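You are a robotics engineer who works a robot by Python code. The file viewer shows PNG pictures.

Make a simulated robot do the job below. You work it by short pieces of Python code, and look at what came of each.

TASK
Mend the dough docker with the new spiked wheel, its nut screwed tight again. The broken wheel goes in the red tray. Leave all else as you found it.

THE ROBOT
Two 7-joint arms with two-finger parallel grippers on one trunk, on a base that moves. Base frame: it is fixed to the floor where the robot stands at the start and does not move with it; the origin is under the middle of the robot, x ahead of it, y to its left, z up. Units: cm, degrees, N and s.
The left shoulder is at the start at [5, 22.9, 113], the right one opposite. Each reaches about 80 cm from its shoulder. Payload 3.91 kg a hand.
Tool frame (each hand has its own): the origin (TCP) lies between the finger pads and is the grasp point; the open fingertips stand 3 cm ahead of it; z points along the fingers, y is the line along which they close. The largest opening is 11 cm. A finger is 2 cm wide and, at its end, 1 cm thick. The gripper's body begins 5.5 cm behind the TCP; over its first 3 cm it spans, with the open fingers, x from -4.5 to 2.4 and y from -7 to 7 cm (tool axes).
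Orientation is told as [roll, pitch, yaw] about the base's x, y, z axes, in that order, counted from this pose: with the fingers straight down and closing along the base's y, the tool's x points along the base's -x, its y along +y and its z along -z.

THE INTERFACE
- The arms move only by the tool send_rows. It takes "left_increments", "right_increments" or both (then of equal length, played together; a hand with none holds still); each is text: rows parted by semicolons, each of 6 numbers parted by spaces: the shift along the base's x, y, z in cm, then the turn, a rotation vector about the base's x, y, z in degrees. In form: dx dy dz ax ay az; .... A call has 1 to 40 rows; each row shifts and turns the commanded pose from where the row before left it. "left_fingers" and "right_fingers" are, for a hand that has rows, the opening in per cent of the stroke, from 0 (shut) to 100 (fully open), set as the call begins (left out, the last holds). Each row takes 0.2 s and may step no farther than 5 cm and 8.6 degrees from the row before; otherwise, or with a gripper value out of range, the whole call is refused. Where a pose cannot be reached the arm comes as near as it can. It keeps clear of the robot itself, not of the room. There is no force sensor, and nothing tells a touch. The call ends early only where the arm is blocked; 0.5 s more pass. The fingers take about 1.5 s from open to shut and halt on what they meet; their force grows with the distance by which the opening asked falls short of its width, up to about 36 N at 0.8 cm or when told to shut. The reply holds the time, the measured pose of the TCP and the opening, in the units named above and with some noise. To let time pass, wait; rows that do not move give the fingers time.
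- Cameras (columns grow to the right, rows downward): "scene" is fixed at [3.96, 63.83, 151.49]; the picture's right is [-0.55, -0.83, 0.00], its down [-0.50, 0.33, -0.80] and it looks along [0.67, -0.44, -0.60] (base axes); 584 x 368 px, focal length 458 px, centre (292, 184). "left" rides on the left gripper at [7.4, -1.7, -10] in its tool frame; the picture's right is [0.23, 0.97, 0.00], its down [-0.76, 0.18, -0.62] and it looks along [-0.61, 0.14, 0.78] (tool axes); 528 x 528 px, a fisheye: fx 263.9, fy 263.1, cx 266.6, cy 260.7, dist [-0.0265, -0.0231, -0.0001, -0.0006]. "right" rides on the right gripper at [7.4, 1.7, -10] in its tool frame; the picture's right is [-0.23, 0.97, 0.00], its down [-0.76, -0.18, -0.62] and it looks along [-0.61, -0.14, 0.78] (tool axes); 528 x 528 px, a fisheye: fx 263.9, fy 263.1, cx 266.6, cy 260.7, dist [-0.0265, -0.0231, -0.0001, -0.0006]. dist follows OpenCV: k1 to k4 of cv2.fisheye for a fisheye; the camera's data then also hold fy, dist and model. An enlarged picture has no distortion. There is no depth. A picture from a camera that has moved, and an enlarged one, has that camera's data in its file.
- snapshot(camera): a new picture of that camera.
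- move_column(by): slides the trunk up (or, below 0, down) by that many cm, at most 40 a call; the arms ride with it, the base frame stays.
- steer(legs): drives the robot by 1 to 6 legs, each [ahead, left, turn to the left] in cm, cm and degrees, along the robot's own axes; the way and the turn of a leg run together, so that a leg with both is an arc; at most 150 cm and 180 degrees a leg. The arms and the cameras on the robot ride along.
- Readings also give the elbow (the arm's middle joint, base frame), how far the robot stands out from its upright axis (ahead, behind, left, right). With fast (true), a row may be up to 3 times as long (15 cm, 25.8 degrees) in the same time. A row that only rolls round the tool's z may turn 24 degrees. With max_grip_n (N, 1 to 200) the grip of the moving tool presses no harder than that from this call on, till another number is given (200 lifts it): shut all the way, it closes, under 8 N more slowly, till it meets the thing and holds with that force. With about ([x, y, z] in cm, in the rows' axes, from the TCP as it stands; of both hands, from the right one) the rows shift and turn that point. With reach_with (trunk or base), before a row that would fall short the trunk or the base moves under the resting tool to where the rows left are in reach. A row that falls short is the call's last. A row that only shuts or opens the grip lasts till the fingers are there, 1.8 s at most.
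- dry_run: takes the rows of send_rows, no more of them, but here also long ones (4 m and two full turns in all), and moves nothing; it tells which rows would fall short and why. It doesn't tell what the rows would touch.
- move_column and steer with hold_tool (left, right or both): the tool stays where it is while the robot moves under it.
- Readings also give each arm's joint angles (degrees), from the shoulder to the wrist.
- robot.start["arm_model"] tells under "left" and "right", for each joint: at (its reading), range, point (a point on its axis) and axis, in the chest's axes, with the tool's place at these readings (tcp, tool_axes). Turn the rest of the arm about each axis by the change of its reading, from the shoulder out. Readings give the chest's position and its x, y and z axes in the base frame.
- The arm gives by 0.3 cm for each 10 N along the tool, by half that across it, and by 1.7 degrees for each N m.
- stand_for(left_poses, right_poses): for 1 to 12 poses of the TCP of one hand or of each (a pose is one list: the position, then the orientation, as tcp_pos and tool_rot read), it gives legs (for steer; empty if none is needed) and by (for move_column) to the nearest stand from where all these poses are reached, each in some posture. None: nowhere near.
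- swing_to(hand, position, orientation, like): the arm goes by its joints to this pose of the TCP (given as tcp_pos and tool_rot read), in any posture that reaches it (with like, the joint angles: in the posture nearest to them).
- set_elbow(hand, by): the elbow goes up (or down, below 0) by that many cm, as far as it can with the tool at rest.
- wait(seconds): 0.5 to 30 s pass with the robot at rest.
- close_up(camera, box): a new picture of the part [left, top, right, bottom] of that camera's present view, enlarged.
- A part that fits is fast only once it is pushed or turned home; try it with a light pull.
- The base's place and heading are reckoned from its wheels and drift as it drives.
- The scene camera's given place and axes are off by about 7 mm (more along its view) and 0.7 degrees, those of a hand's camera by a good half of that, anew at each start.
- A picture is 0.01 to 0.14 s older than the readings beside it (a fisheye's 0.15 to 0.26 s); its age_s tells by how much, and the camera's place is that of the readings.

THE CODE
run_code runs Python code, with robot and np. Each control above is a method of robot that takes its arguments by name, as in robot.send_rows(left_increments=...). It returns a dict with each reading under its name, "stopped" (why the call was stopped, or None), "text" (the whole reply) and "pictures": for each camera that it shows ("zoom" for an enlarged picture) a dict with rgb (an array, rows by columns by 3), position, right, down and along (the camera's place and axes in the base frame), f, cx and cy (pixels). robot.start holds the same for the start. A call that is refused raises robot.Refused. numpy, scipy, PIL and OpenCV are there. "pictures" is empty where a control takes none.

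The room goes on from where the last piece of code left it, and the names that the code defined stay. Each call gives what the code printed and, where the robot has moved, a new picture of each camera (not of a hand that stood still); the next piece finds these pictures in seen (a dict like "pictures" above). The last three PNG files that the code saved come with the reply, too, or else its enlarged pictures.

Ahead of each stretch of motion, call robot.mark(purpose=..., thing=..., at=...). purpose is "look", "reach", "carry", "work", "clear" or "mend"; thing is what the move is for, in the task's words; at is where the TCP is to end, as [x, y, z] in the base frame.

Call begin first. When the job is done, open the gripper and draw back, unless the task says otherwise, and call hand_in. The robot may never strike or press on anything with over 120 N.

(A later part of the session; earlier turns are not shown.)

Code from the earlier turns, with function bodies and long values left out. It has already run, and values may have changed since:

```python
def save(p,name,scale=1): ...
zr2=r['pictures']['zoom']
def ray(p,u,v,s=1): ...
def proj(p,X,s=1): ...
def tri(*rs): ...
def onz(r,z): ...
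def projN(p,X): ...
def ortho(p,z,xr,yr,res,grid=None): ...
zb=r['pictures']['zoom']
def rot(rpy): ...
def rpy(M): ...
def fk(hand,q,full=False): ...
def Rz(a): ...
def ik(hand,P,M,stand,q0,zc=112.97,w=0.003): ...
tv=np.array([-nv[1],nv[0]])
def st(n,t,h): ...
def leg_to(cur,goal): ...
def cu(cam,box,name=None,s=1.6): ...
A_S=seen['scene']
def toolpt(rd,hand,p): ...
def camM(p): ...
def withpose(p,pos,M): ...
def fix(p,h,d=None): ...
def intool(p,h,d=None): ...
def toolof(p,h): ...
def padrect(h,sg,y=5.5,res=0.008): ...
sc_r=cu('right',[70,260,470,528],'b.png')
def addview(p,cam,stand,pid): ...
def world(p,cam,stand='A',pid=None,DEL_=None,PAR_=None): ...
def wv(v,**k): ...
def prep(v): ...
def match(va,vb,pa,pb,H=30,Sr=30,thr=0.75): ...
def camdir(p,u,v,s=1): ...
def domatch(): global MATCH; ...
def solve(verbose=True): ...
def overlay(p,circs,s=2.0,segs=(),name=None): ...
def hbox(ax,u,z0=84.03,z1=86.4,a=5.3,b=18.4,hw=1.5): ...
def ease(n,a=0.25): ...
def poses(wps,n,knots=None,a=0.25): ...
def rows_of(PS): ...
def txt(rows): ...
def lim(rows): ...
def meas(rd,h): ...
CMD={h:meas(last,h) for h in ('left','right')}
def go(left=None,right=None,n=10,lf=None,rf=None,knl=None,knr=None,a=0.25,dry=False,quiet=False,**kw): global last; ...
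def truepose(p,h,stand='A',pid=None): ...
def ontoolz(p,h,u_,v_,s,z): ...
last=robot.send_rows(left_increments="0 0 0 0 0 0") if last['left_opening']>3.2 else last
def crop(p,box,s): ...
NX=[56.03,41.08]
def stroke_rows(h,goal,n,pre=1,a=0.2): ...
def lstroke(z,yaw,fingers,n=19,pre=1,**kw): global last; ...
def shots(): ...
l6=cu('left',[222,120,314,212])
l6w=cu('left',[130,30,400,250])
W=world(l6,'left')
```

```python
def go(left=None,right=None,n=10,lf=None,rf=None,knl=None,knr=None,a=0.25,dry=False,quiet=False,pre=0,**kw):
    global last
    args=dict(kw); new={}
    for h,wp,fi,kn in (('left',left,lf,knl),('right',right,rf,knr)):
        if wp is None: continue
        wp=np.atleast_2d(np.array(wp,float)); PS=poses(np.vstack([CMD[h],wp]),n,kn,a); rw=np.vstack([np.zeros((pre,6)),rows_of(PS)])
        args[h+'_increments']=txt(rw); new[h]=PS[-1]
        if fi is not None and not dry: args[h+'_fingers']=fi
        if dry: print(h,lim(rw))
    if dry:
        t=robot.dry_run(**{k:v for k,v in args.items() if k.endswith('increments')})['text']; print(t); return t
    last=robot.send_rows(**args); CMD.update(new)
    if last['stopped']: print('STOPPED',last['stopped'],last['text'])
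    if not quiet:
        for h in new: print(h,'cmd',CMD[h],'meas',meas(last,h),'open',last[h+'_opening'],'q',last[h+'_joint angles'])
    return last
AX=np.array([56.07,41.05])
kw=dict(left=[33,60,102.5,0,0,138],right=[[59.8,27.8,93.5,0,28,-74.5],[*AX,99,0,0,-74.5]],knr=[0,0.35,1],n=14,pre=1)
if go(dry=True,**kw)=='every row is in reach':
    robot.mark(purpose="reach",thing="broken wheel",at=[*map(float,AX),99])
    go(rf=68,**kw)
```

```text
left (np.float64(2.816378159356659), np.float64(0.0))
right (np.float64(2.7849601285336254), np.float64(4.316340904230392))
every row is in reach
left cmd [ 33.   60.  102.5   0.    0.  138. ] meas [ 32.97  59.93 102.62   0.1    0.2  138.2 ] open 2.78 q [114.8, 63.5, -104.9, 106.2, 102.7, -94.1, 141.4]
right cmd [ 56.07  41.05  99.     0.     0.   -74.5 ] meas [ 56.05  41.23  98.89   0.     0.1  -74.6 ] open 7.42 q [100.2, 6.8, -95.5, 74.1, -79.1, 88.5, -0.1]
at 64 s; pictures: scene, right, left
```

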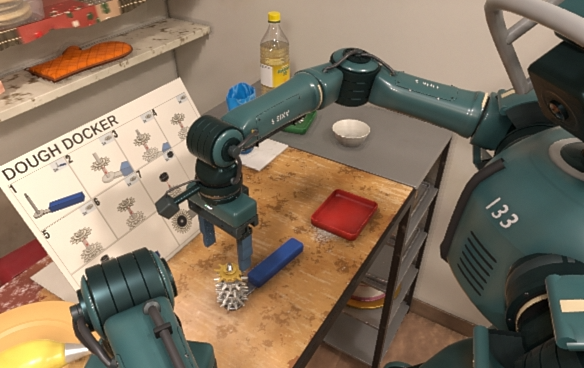

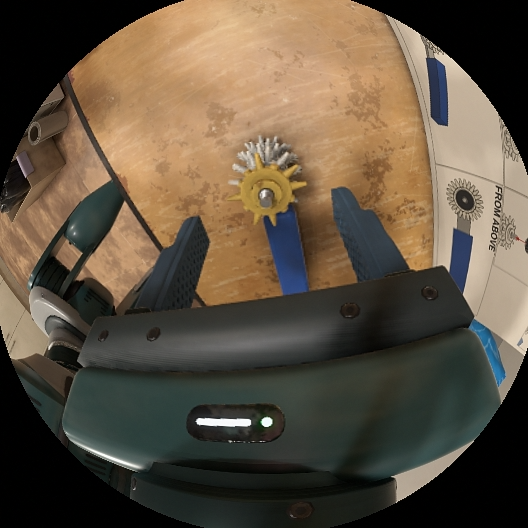

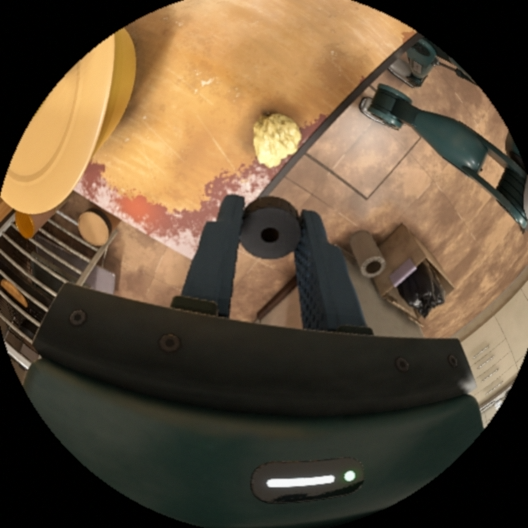

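```python
r7=cu('right',[220,142,312,234]); r7w=cu('right',[130,30,400,250]); addview(r7w,'right','A','r7')
s7=cu('scene',[190,250,285,315])
domatch();solve()
C2=lambda ax:[((*ax,93.9),.3),((*ax,92.6),1.1),((*ax,92.6),.55),((*ax,92.12),1.8)]
overlay(world(r7,'right','A','r7'),C2(AX),1.7,name='a.png'); overlay(world(s7,'scene'),C2(AX),2,name='b.png')
overlay(world(l6,'left','A','l6'),C2(AX),1.7,name='c.png')
print(truepose(r7,'right','A','r7'))
```

```text
[(0, 2, 20), (0, 3, 8), (0, 4, 12), (0, 5, 12), (0, 6, 33), (0, 7, 6), (0, 8, 58), (0, 9, 21), (0, 10, 30), (0, 11, 48), (0, 12, 26), (0, 13, 32), (0, 14, 23), (1, 2, 26), (1, 4, 7), (1, 5, 20), (1, 6, 27), (1, 7, 27), (1, 8, 18), (1, 9, 23), (1, 10, 30), (1, 11, 65), (1, 12, 35), (1, 13, 35), (1, 14, 42), (2, 4, 22), (2, 5, 57), (2, 6, 20), (2, 7, 34), (2, 8, 13), (2, 9, 28), (2, 10, 37), (2, 11, 64), (2, 12, 36), (2, 13, 42), (2, 14, 41), (3, 8, 10), (4, 6, 9), (4, 7, 7), (4, 8, 7), (4, 9, 21), (4, 10, 16), (4, 11, 21), (4, 12, 6), (4, 13, 14), (4, 14, 11), (5, 6, 8), (5, 7, 24), (5, 8, 6), (5, 9, 27), (5, 10, 22), (5, 11, 45), (5, 12, 21), (5, 13, 26), (5, 14, 34), (6, 9, 12), (6, 10, 27), (6, 11, 31), (6, 12, 20), (6, 13, 22), (6, 14, 16), (7, 9, 16), (7, 10, 19), (7, 11, 37), (7, 12, 27), (7, 13, 18), (7, 14, 37), (8, 9, 13), (8, 10, 12), (8, 11, 25), (8, 12, 13), (8, 13, 14), (8, 14, 4), (9, 10, 25), (9, 11, 43), (9, 12, 17), (9, 13, 16), (9, 14, 14), (10, 11, 51), (10, 12, 35), (10, 13, 34), (10, 14, 33), (11, 12, 58), (11, 13, 57), (11, 14, 63), (12, 13, 44), (12, 14, 39), (13, 14, 36)]
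rms 0.5229428990814452 zt 84.10573920861545 0.038856907935961076
left [-0.191 -0.075  1.46  -0.397 -0.021  0.032] [0.014 0.012 0.016 0.042 0.047 0.042]
right [ 0.086  0.353  0.214 -0.013 -0.27  -0.507] [0.015 0.014 0.018 0.045 0.045 0.046]
scene [-0.281 -0.307  2.089  0.119  0.843  0.183] [0.06  0.046 0.071 0.024 0.044 0.032]
{'A': array([0., 0., 0.]), '0': array([ 0.648, -0.155, -0.978])}
{'l0': array([-0.007, -0.004,  0.094,  0.022,  0.087, -0.014]), 'l1': array([ 0.044,  0.057, -0.007, -0.125, -0.058,  0.244]), 'l2': array([-0.009,  0.069,  0.019, -0.06 , -0.128, -0.017]), 'l6': array([-0.072, -0.132, -0.16 ,  0.004,  0.012, -0.127]), 'lA': array([ 0.066, -0.031,  0.073, -0.014, -0.134, -0.115]), 'r0': array([ 0.012,  0.002, -0.097,  0.091, -0.009, -0.015]), 'r1': array([ 0.016,  0.021,  0.001,  0.04 , -0.015,  0.203]), 'r7': array([ 0.012,  0.039,  0.071,  0.051, -0.001, -0.039]), 'rA': array([-0.066, -0.022,  0.006,  0.035, -0.011, -0.11 ])}
[ 56.114  41.165  98.968   0.012   0.102 -74.7  ]
at 64 s; pictures: a.png, b.png, c.png
```

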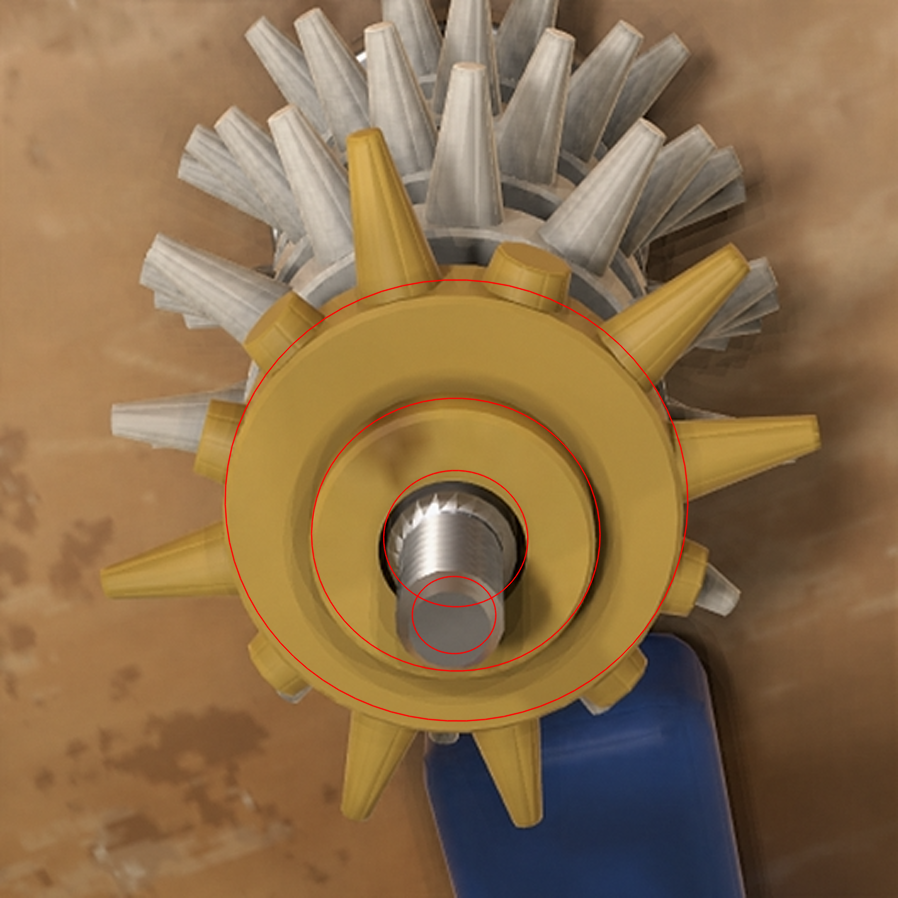

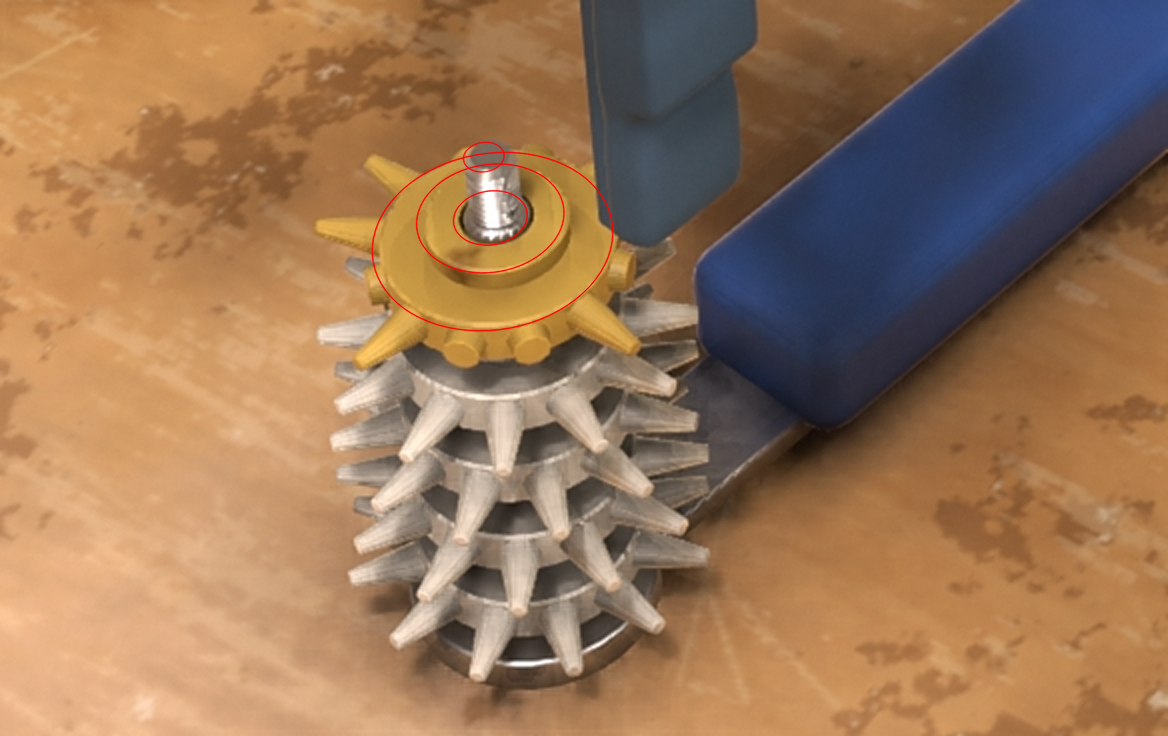

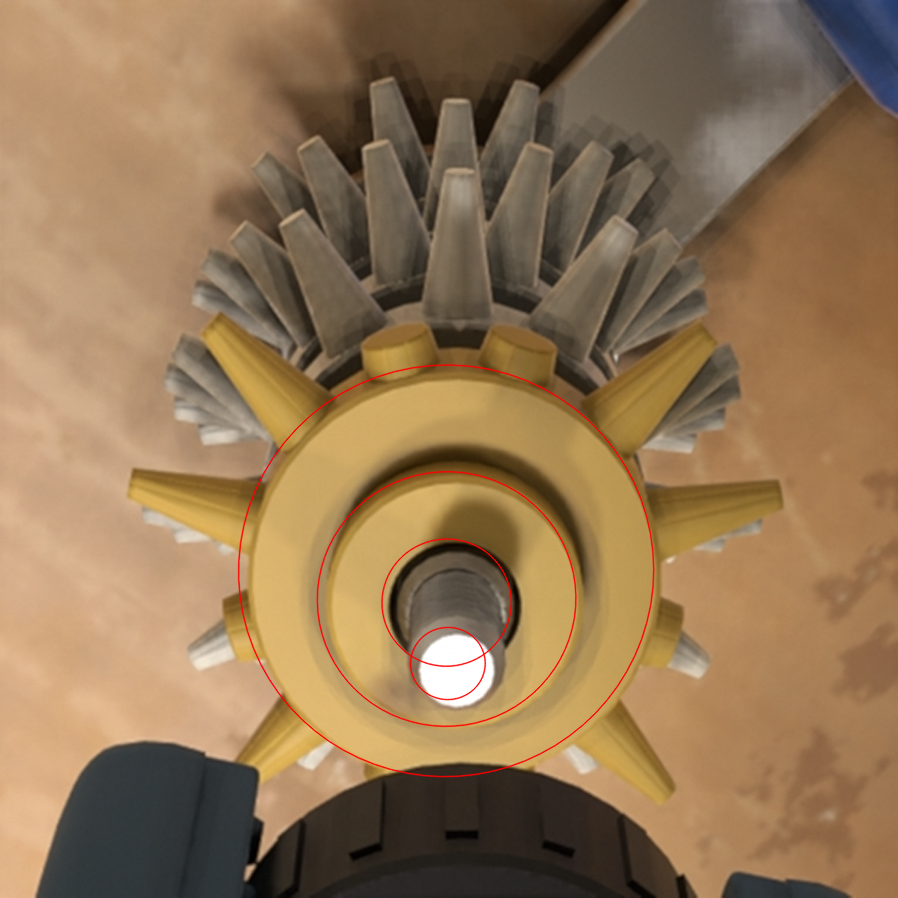

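```python
Wr,Ws,Wl=world(r7,'right','A','r7'),world(s7,'scene'),world(l6,'left','A','l6')
TIP=tri(ray(Wr,450,630,1.7),ray(Ws,490,157,2),ray(Wl,456,670,1.7)); HUB=tri(ray(Wr,452,550,1.7),ray(Ws,497,215,2),ray(Wl,455,608,1.7))
print(TIP,HUB)
tp=truepose(r7,'right','A','r7'); off=CMD['right'][:3]-tp[:3]; print(off)
g=np.r_[HUB[0][:2]+off[:2]*0.7,94.0]; print(g)
robot.mark(purpose="reach",thing="broken wheel",at=[float(x) for x in g])
go(right=[*g,0,0,-74.5],n=7)
r8=cu('right',[180,130,350,300]); T=intool(r8,'right')
overlay(T,[((0,0,94-92.65),1.1),((0,0,94-91.85),2.9),((0,0,94-93.95),.3)],1.7,name='a.png'); s8=cu('scene',[190,250,285,315],'b.png')
```

```text
(array([56.015, 40.98 , 93.939]), [0.04, 0.03, 0.03]) (array([56.026, 40.978, 92.649]), [0.02, 0.03, 0.02])
[-0.044 -0.115  0.032]
[55.995 40.897 94.   ]
right cmd [ 55.995  40.897  94.      0.      0.    -74.5  ] meas [ 56.06  40.92  93.97   0.     0.1  -74.6 ] open 7.42 q [95.8, 7.3, -98.2, 75.8, -82.5, 84.0, 1.0]
at 66 s; pictures: scene, right, a.png, b.png
```

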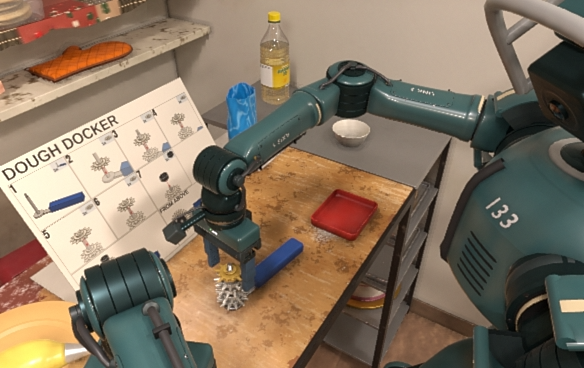

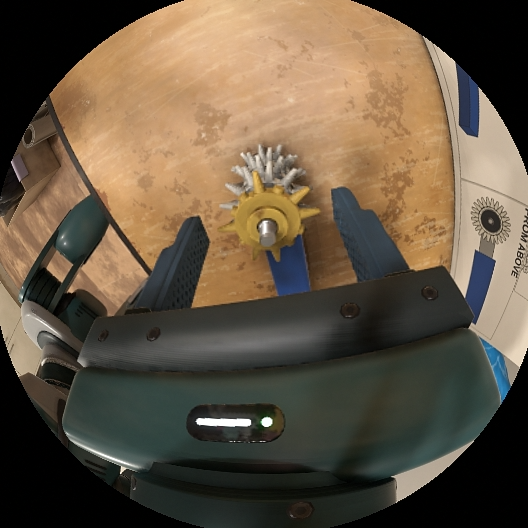

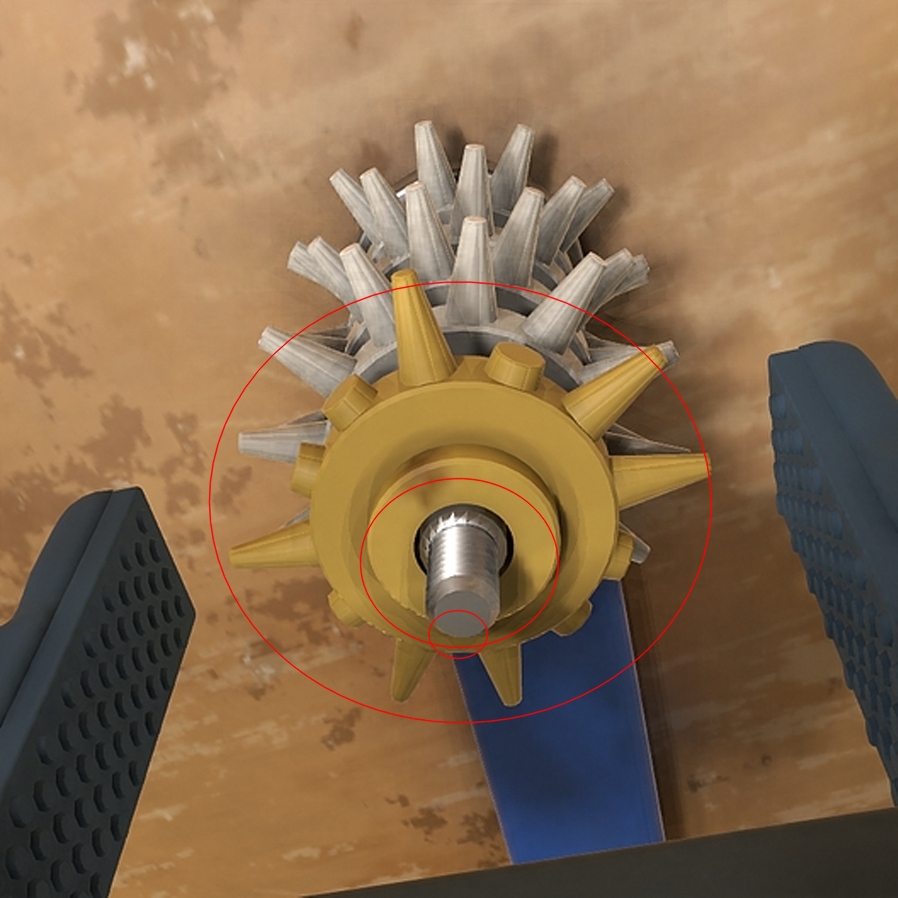

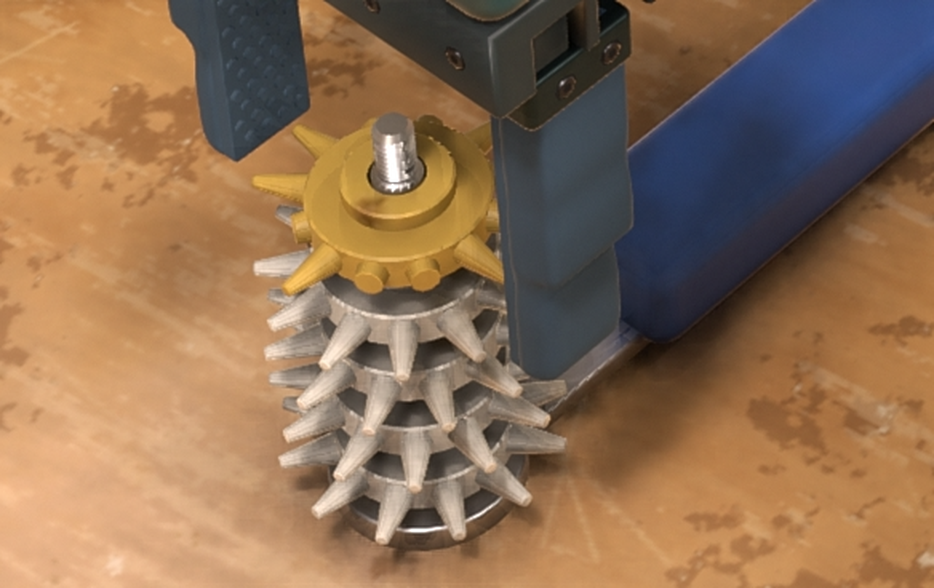

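```python
r8b=cu('right',[180,130,350,300]); T=intool(r8b,'right')
overlay(T,[((0,0,94-92.65),1.1),((0,0,94-91.85),2.9),((0,0,94-93.95),.3)],1.7,name='a.png')
print(truepose(r8,'right'),truepose(r8b,'right'),r8['age_s'],r8b['age_s'],r8['f'],r8['cx'],r8['cy'])
P0=np.array([56.06,40.92,93.97]);M0=rot([0,0.1,-74.6])
segs=[[P0+M0@np.array([x,sg*3.77,z]) for x,z in ((-.96,-1),(-.96,3),(.96,3),(.96,-1))] for sg in (-1,1)]
overlay(world(s8,'scene'),C2(HUB[0][:2]),2,segs,name='b.png');
```

```text
[ 56.078  40.903  94.047  -0.06    0.04  -74.5  ] [ 56.078  40.903  94.047  -0.06    0.04  -74.5  ] 0.165 0.165 710.0 269.3 411.9
at 66 s; pictures: a.png, b.png
```

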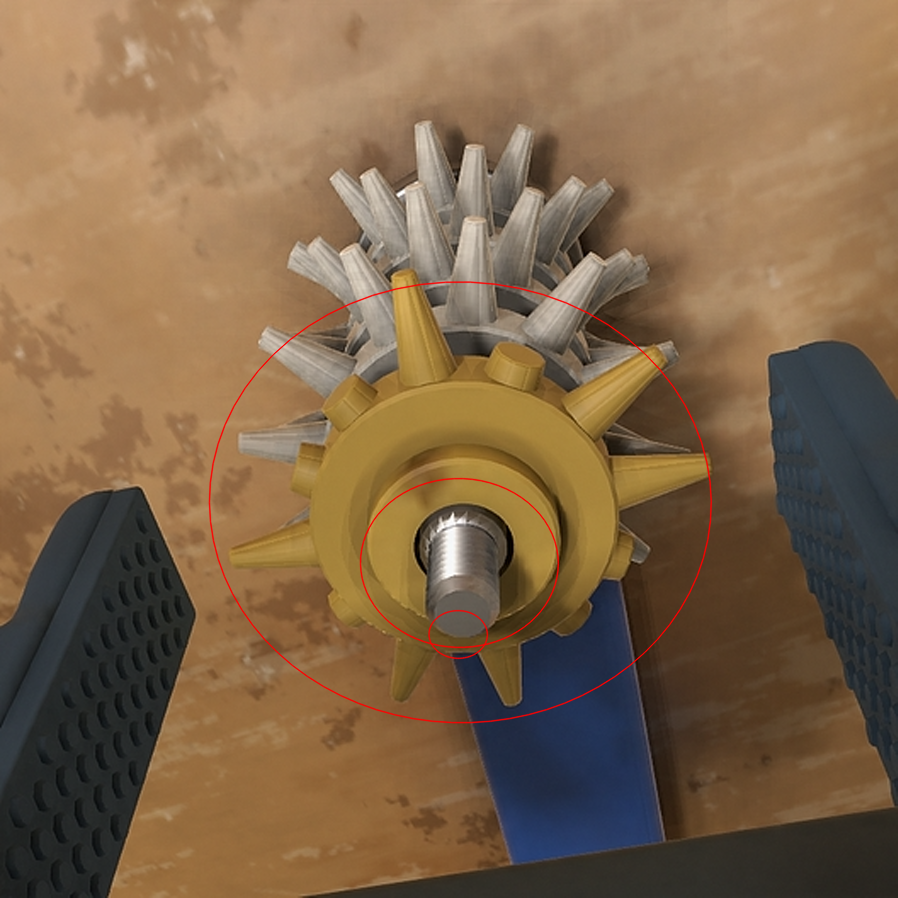

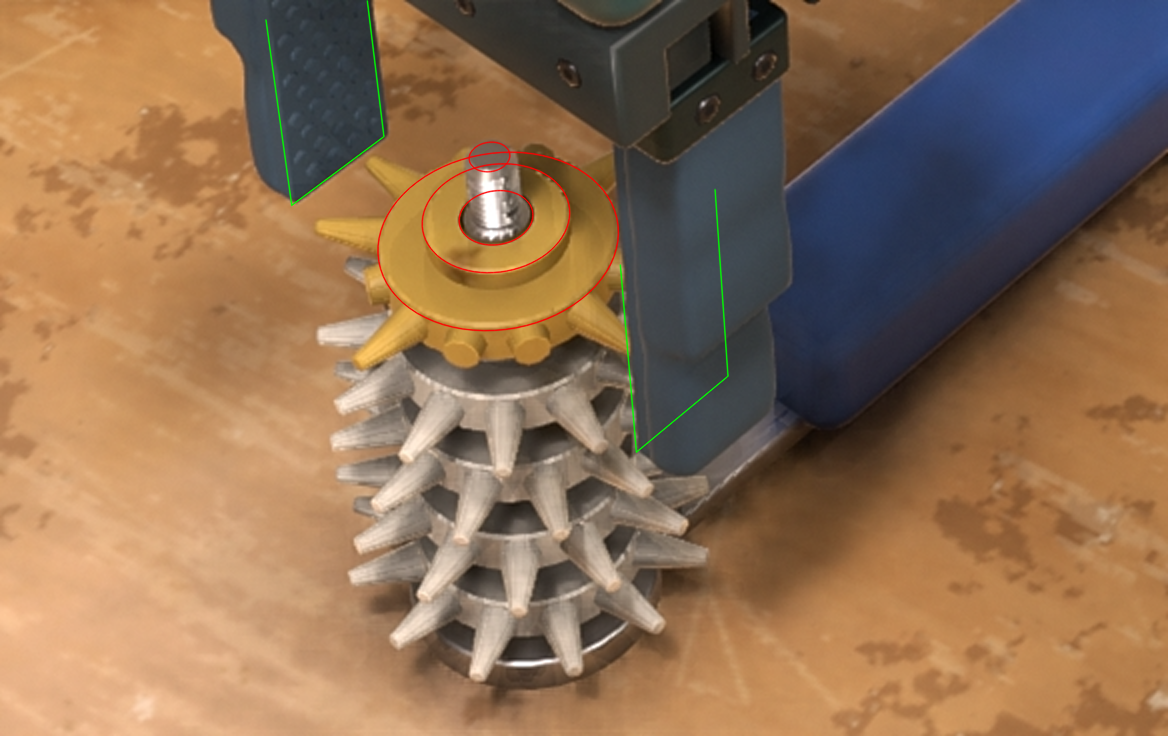

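```python
robot.mark(purpose="reach",thing="broken wheel",at=[float(x) for x in g])
last=robot.send_rows(right_increments="0 0 0 0 0 0; 0 0 0 0 0 0",right_fingers=0,max_grip_n=20); print(meas(last,'right'),last['right_opening'])
r9=cu('right',[180,130,350,300]); T=intool(r9,'right')
overlay(T,[((0,0,94-92.65),1.1),((0,0,94-91.85),2.9),((0,0,94-93.95),.3)],1.7,name='a.png'); s9=cu('scene',[190,250,285,315],'b.png')
print(truepose(r9,'right'))
```

```text
[ 56.06  40.92  93.96   0.     0.1  -74.6 ] 5.72
[ 56.073  40.905  94.036  -0.041   0.042 -74.487]
at 67 s; pictures: scene, right, a.png, b.png
```

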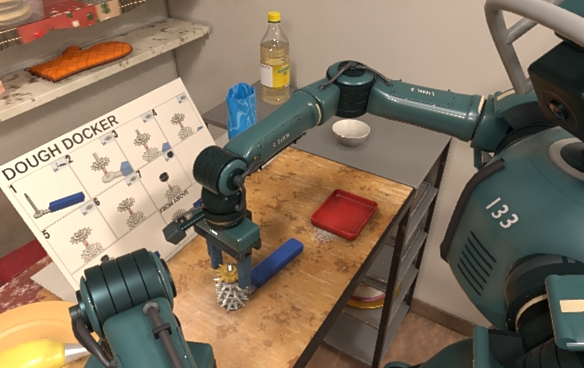

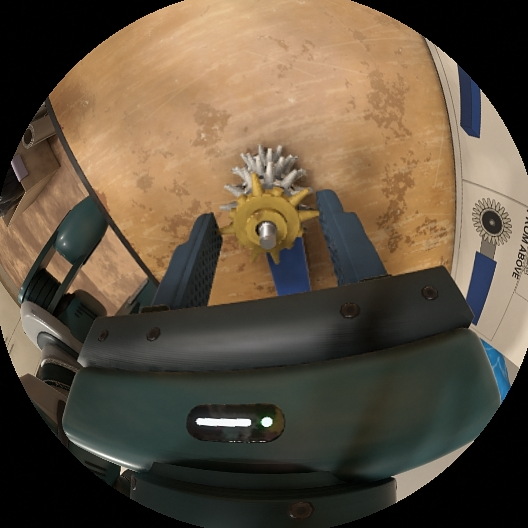

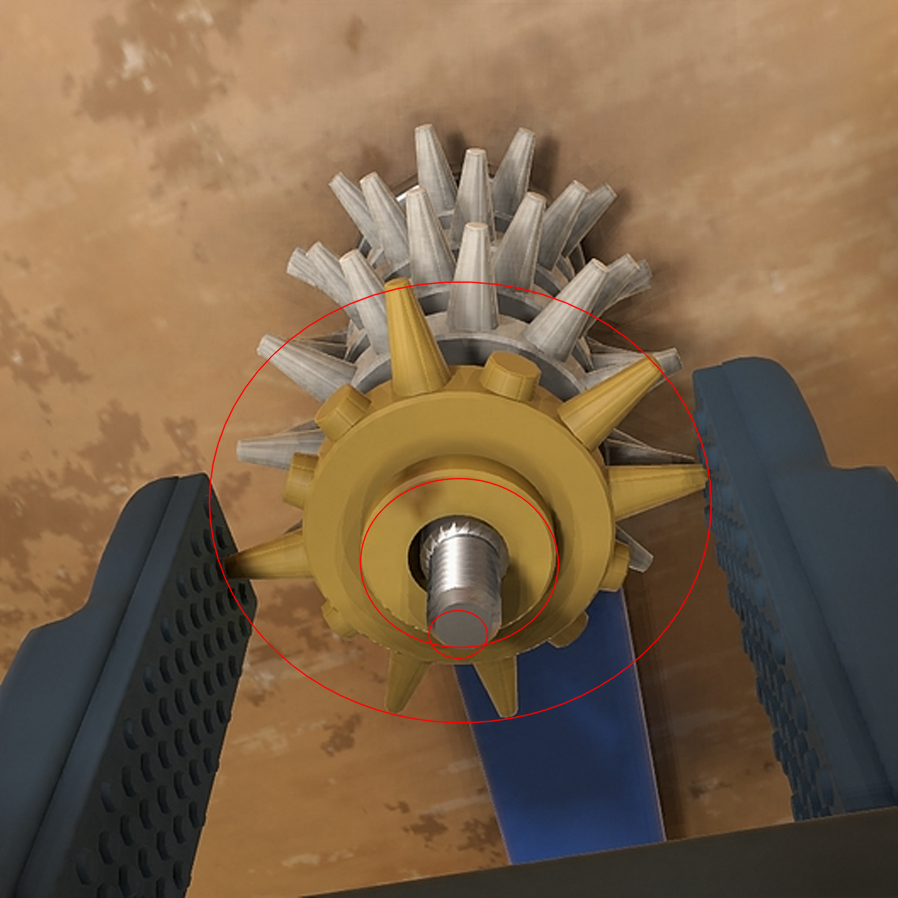

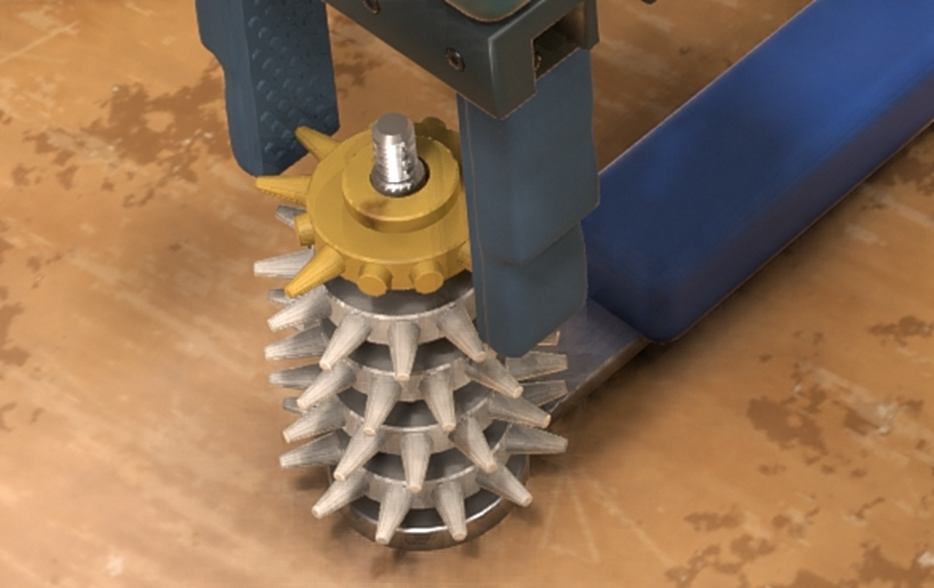

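```python
robot.mark(purpose="carry",thing="broken wheel",at=[56.03,40.91,98.5])
go(right=[[g[0]+0.04,g[1]+0.01,95,0,0,-74.5],[g[0]+0.04,g[1]+0.01,98.5,0,0,-74.5]],n=9,a=0.45)
r10=cu('right',[180,130,350,300],'a.png'); s10=cu('scene',[190,235,285,315],'b.png')
st_=cu('scene',[300,180,390,245],'c.png')
```

```text
right cmd [ 56.035  40.907  98.5     0.      0.    -74.5  ] meas [ 56.01  40.99  98.55   0.     0.1  -74.6 ] open 5.72 q [99.7, 7.4, -95.4, 75.2, -79.6, 88.3, 0.4]
at 70 s; pictures: scene, right, a.png, b.png, c.png
```

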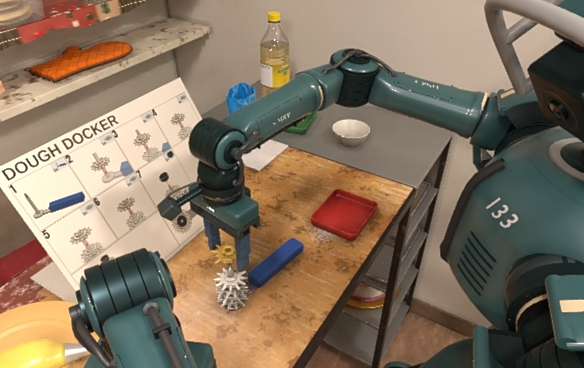

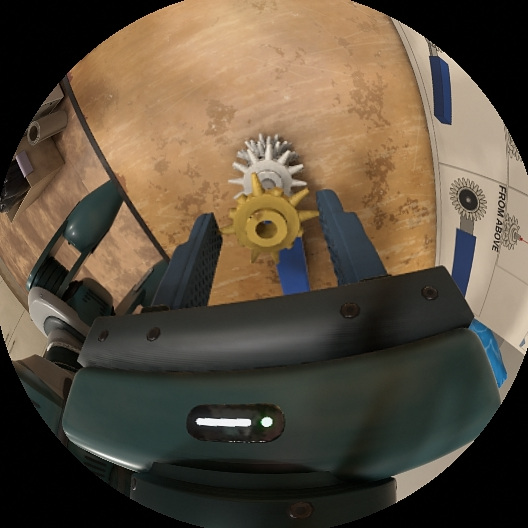

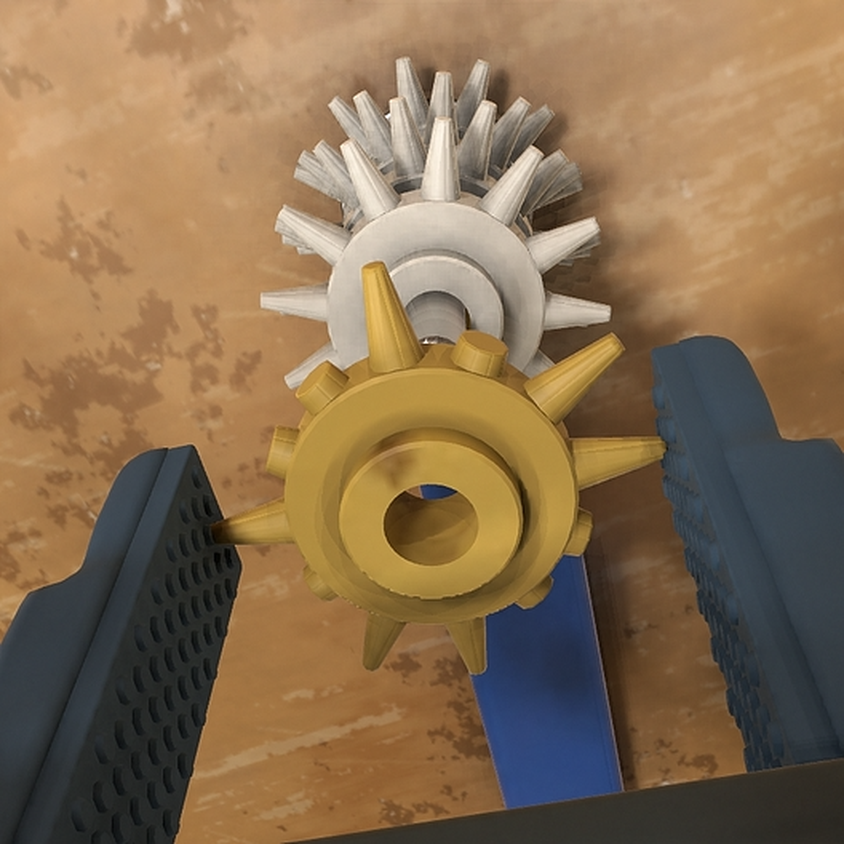

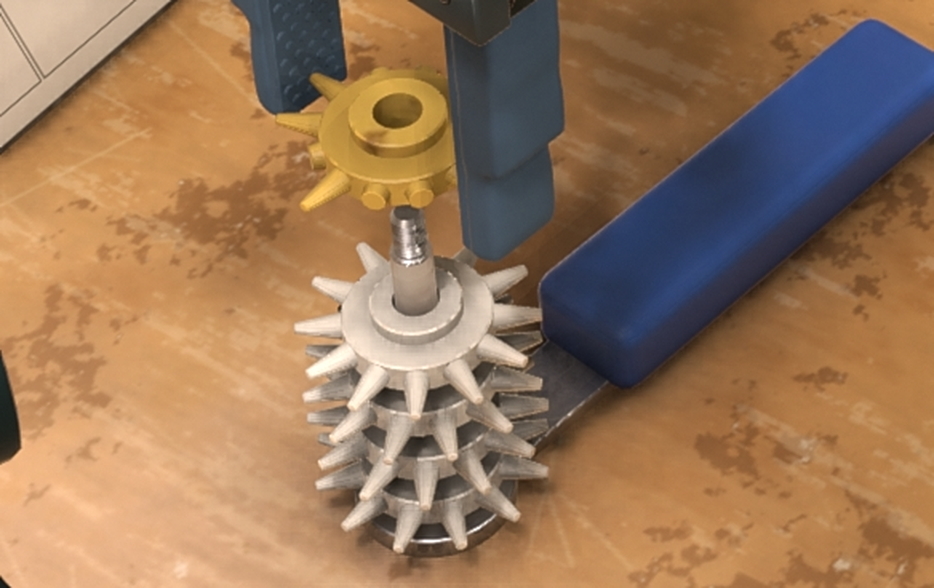

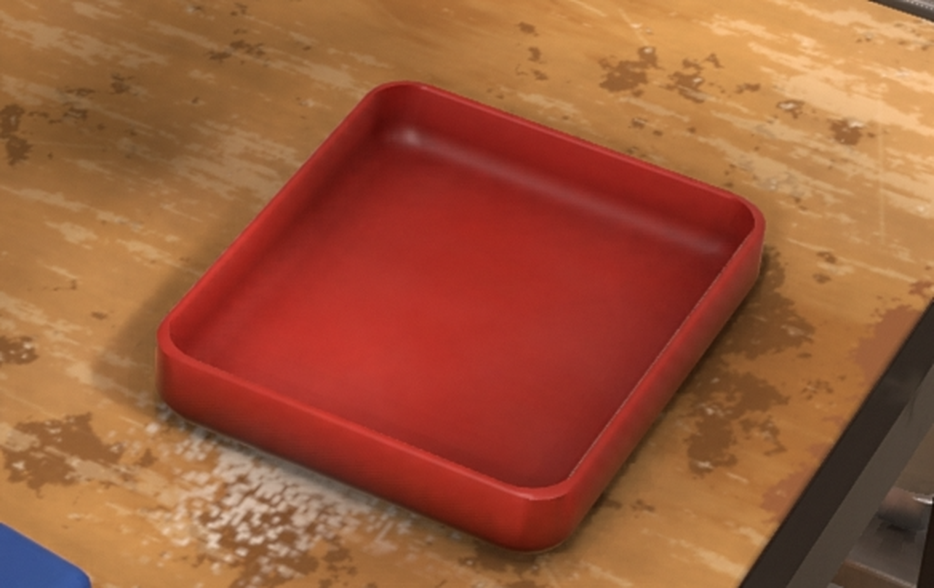

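```python
W=world(st_,'scene'); W0=world(zr2,'right','0','r0')
cs=[tri(ray(W,*a,1.6),ray(W0,*b,1.6)) for a,b in (((152,345),(705,430)),((385,72),(472,560)),((775,203),(355,420)),((550,505),(600,272)))]
for c in cs: print(c)
TC=np.mean([onz(ray(W,*a,1.6),86.2) for a in ((152,345),(385,72),(775,203),(550,505))],0); print(TC)
kw=dict(right=[[58.3,30,98.6,0,0,-72],[TC[0]-0.4,TC[1]+2,93.5,0,0,-66.5],[TC[0],TC[1],87.7,0,0,-66]],knr=[0,0.28,0.74,1],n=16)
go(dry=True,**kw)
```

```text
(array([64.845, 17.279, 86.283]), [0.06, 0.06])
(array([70.394,  5.816, 86.239]), [0.06, 0.06])
(array([60.284,  1.578, 86.589]), [0.07, 0.07])
(array([55.619, 12.86 , 86.034]), [0.02, 0.02])
[62.885  9.295 86.2  ]
right (np.float64(4.327229066232302), np.float64(1.2387029966621275))
every row is in reach
at 70 s; pictures: scene
```

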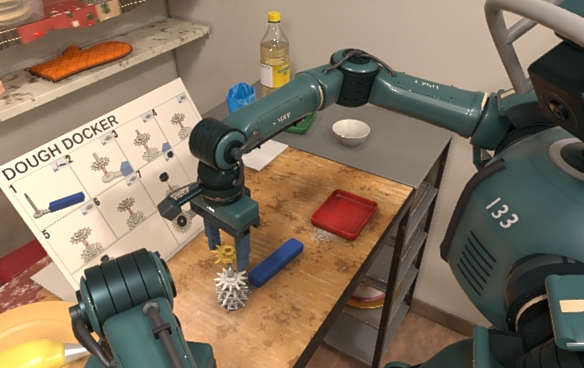

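```python
robot.mark(purpose="carry",thing="broken wheel to the red tray",at=[float(TC[0]),float(TC[1]),87.7])
go(**kw)
cu('scene',[300,170,390,245],'a.png'); cu('right',[150,120,380,320],'b.png')
sn=cu('scene',[262,100,326,140],'c.png')
```

```text
right cmd [ 62.885   9.295  87.7     0.      0.    -66.   ] meas [ 62.76   9.29  87.68  -0.2    0.1  -65.9 ] open 5.72 q [91.8, 69.1, -105.4, 127.4, -97.8, 78.7, -16.4]
at 73 s; pictures: scene, right, a.png, b.png, c.png
```

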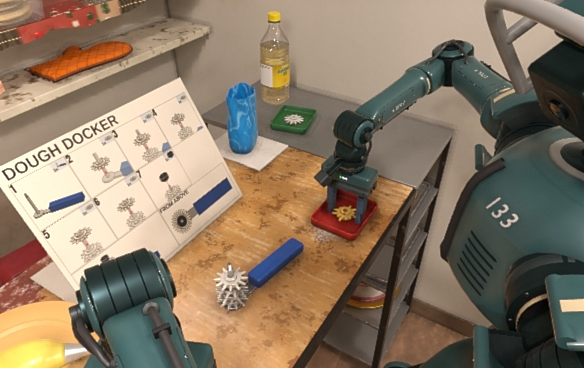

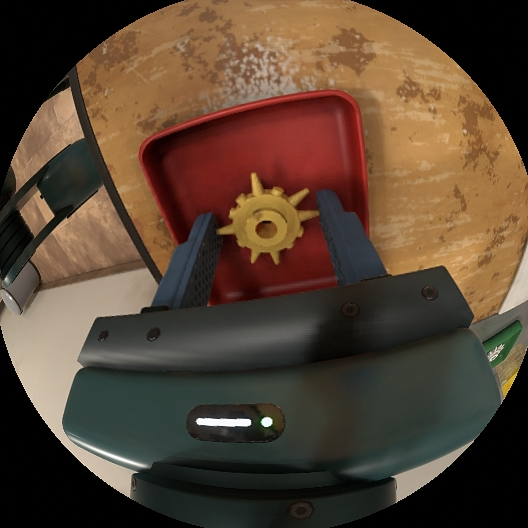

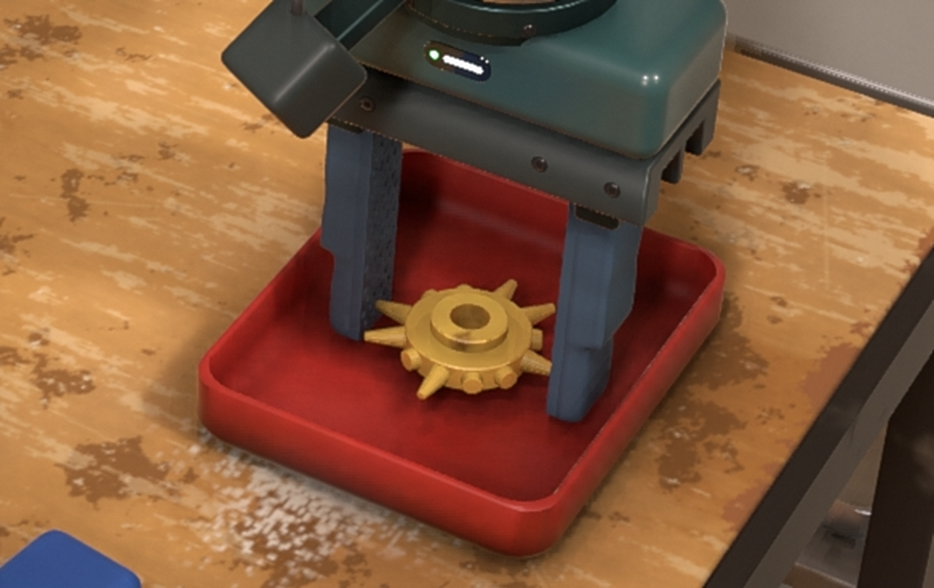

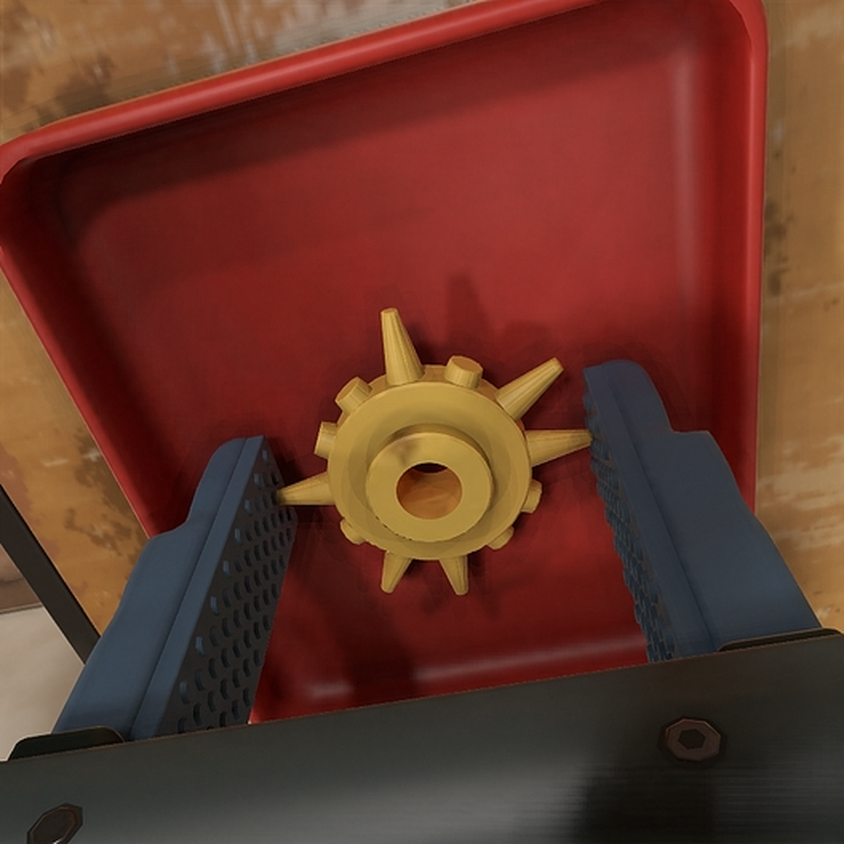

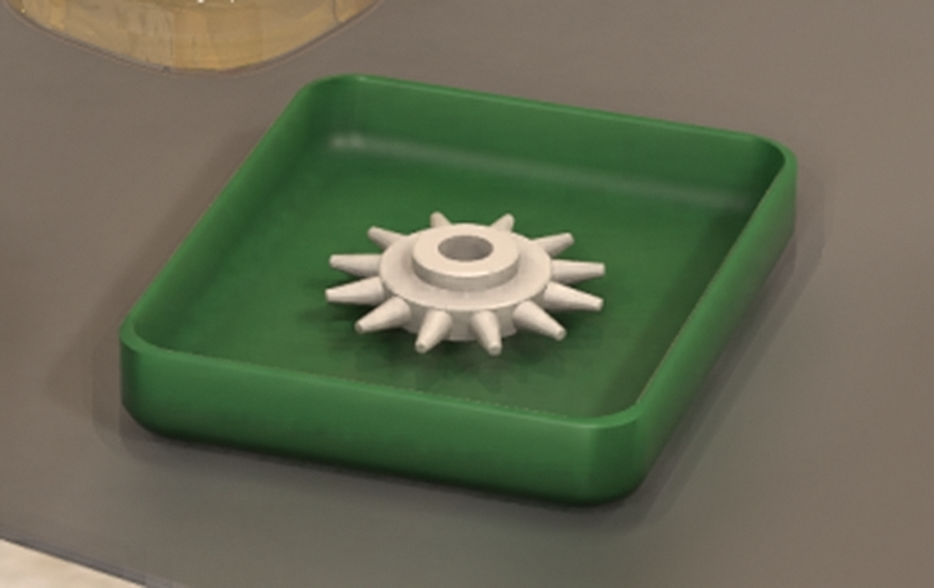

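```python
Wn=world(sn,'scene'); Wq=world(sc_r,'right','A','rA')
print(tri(ray(Wn,466,248,1.6),ray(Wq,200,441,1.6)))
NW=onz(ray(Wn,466,248,1.6),86.0); print(NW)
tips=[(332,261),(327,296),(358,329),(421,349),(496,352),(562,334),(602,303),(603,269),(570,237),(511,216),(435,214),(371,231)]
Tp=np.array([onz(ray(Wn,*a,1.6),85.2) for a in tips]); c=Tp.mean(0); print(c,np.linalg.norm(Tp-c,axis=1).mean(),np.degrees(np.arctan2(*(Tp-c)[:,1::-1].T))%30)
print('tray',[onz(ray(Wn,*a,1.6),86.2) for a in ((110,338),(335,70),(808,142),(618,430))])
Wb=world(zb,'right','0','r0'); print('wall t',[onz(ray(Wb,u_,v_,1.3),0)[:2]@tv for u_,v_ in ((10,0),(320,310),(470,470))])
Ws0=world(A_S,'scene'); print('cart far edge t',[onz(ray(Ws0,*a),84)[:2]@tv for a in ((445,128),(330,96))])
print('vase',onz(ray(Ws0,242,146),85),'bottle',onz(ray(Ws0,276,97),84.1))
standA=np.array(last['robot x, y, heading']); standB=st(21,-23,32); print(standA,standB,last['right_elbow'],last['stands out'])
q=np.array(last['right_joint angles'])
for P in ([62.9,9.3,97],[72,9,97],[78,8,97]):
    qq,e,el=ik('right',P,rot([0,0,-80]),standA,q)
    rel=Rz(-standA[2])@(el-[*standA[:2],0]); relP=Rz(-standA[2])@(np.array(P)-[*standA[:2],0])
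    print(P,qq,'elbow t at B',((Rz(standB[2])@rel)[:2]+standB[:2])@tv,'tcp at B',Rz(standB[2])@relP+[*standB[:2],0])
print(ik('right',[*NW[:2],87.6],rot([0,0,-100]),standB,q))
```

```text
(array([110.828, -10.228,  81.667]), [0.46, 0.46])
[104.974  -6.106  86.   ]
[105.01   -6.131  85.2  ] 2.9292309615350267 [8.067 8.135 8.203 7.77  7.183 7.39  8.355 7.374 7.84  7.27  7.669 7.486]
tray [array([105.493,   2.09 ,  86.2  ]), array([112.74 ,  -8.086,  86.2  ]), array([104.533, -14.447,  86.2  ]), array([96.931, -4.133, 86.2  ])]
wall t [np.float64(-71.22264147800881), np.float64(-69.87357103377565), np.float64(-72.3295870504621)]
cart far edge t [np.float64(-69.34192905707391), np.float64(-70.25659423841022)]
vase [100.612  13.994  85.   ] bottle [122.457 -11.026  84.1  ]
[19.31  8.69 38.5 ] [ 28.539 -12.47   56.   ] [64.79, -19.88, 112.92] [48.9, 29.5, 56.4, 57.6]
[62.9, 9.3, 97] [102.864  69.848 -97.817 128.994 -83.896  90.544  -2.628] elbow t at B -57.35862446691647 tcp at B [69.928  1.219 97.   ]
[72, 9, 97] [101.692  68.941 -98.268 111.113 -85.154  90.965 -19.59 ] elbow t at B -56.928751808533654 tcp at B [78.698  3.67  97.   ]
[78, 8, 97] [100.927  67.092 -98.454  98.074 -85.59   91.004 -30.791] elbow t at B -56.074976164061454 tcp at B [84.721  4.52  97.   ]
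(array([ 86.814,  64.577, -99.682,  49.726, -82.861,  79.534, -39.388]), np.float64(0.006342029422931138), array([ 81.239, -23.839, 111.795]))
at 73 s; pictures: none, as the robot has not moved
```

```python
robot.mark(purpose="clear",thing="broken wheel",at=[68,8,98])
go(right=[[TC[0],TC[1],92,0,0,-68],[68,8,98,0,0,-88]],knr=[0,0.4,1],n=8,pre=1,rf=66)
def ride(old,new):
    for h in CMD:
        CMD[h][:2]=Rz(new[2]-old[2])[:2,:2]@(CMD[h][:2]-old[:2])+new[:2]; CMD[h][5]+=new[2]-old[2]
old=np.array(last['robot x, y, heading'])
robot.mark(purpose="reach",thing="new spiked wheel",at=[75,2,98])
last=robot.steer(legs=[leg_to(old,standB)]); ride(old,np.array(last['robot x, y, heading']))
print(last['text'],CMD)
```

```text
right cmd [ 68.   8.  98.   0.   0. -88.] meas [ 68.1    8.1   98.07  -0.1    0.4  -88.1 ] open 7.19 q [102.0, 72.4, -96.0, 119.4, -84.0, 92.6, -6.4]
t: 78.2
left_tcp_pos: [27.02, 39.83, 102.55]
left_tool_rot: [0.1, 0.2, 155.5]
left_opening: 2.77
left_joint angles: [114.4, 63.6, -105.1, 106.3, 102.4, -93.6, 141.3]
left_elbow: [-1.54, 30.71, 119.17]
right_tcp_pos: [75.97, 0.71, 98.14]
right_tool_rot: [-0.1, 0.4, -70.7]
right_opening: 7.19
right_joint angles: [102.0, 72.5, -96.0, 119.5, -84.1, 92.5, -6.4]
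right_elbow: [80.63, -29.18, 115.33]
trunk travel left (down, up): [-35.3, 15.0]
robot x, y, heading: [28.79, -13.08, 55.8]
stands out: [48.9, 29.5, 56.5, 58.2]
chest position: [28.68, -13.25, 113.33]
chest axes: [[0.5608, 0.828, 0.0], [-0.828, 0.5608, -0.0005], [-0.0005, 0.0003, 1.0]] {'left': array([ 26.602,  39.98 , 102.5  ,   0.   ,   0.   , 155.3  ]), 'right': array([ 75.482,   0.74 ,  98.   ,   0.   ,   0.   , -70.7  ])}
at 78 s; pictures: scene, right, left
```

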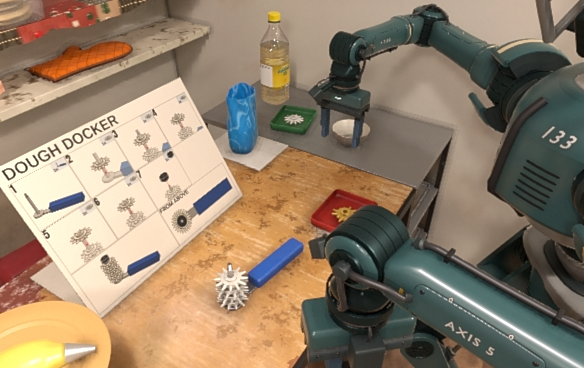

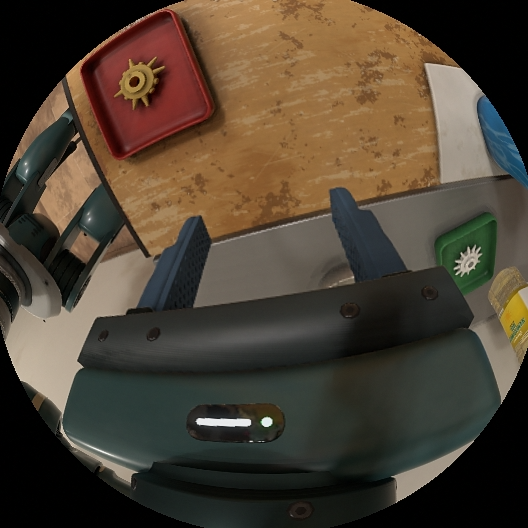

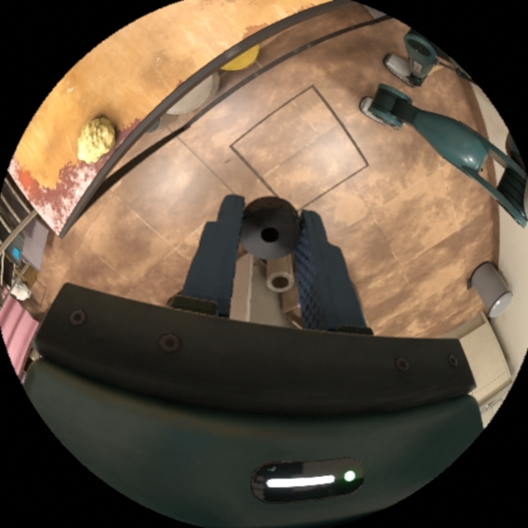

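```python
CMD['right'][:3]=[75.9,0.66,98.08]; CMD['left'][:3]=[27.02,39.85,102.5]; CMD['left'][5]=155.3
rb0=cu('right',[430,215,505,295],'a.png'); rb0w=cu('right',[150,30,430,230])
print('from hand cam',onz(ray(world(seen['right'],'right'),467,260),86.0))
kw=dict(right=[[92,-3.5,97,0,0,-86],[105,-6.1,93.5,0,0,-97.3],[105,-6.1,93.5,0,0,-97.3]],knr=[0,0.5,0.99,1],n=13)
kw=dict(right=[105,-6.1,93.5,0,0,-97.3],n=13)
if go(dry=True,**kw)=='every row is in reach':
    robot.mark(purpose="reach",thing="new spiked wheel",at=[105,-6.1,93.5]); go(**kw)
    rb1=cu('right',[215,135,315,235],'b.png'); sb1=cu('scene',[255,75,335,145],'c.png')
```

```text
from hand cam [104.118  -6.165  86.   ]
right (np.float64(3.0937848171792766), np.float64(2.7228346456693058))
every row is in reach
right cmd [105.   -6.1  93.5   0.    0.  -97.3] meas [105.02  -6.24  93.57  -0.6    0.3  -97.2 ] open 7.19 q [93.1, 64.9, -97.5, 51.1, -85.4, 87.3, -40.8]
at 81 s; pictures: scene, right, a.png, b.png, c.png
```

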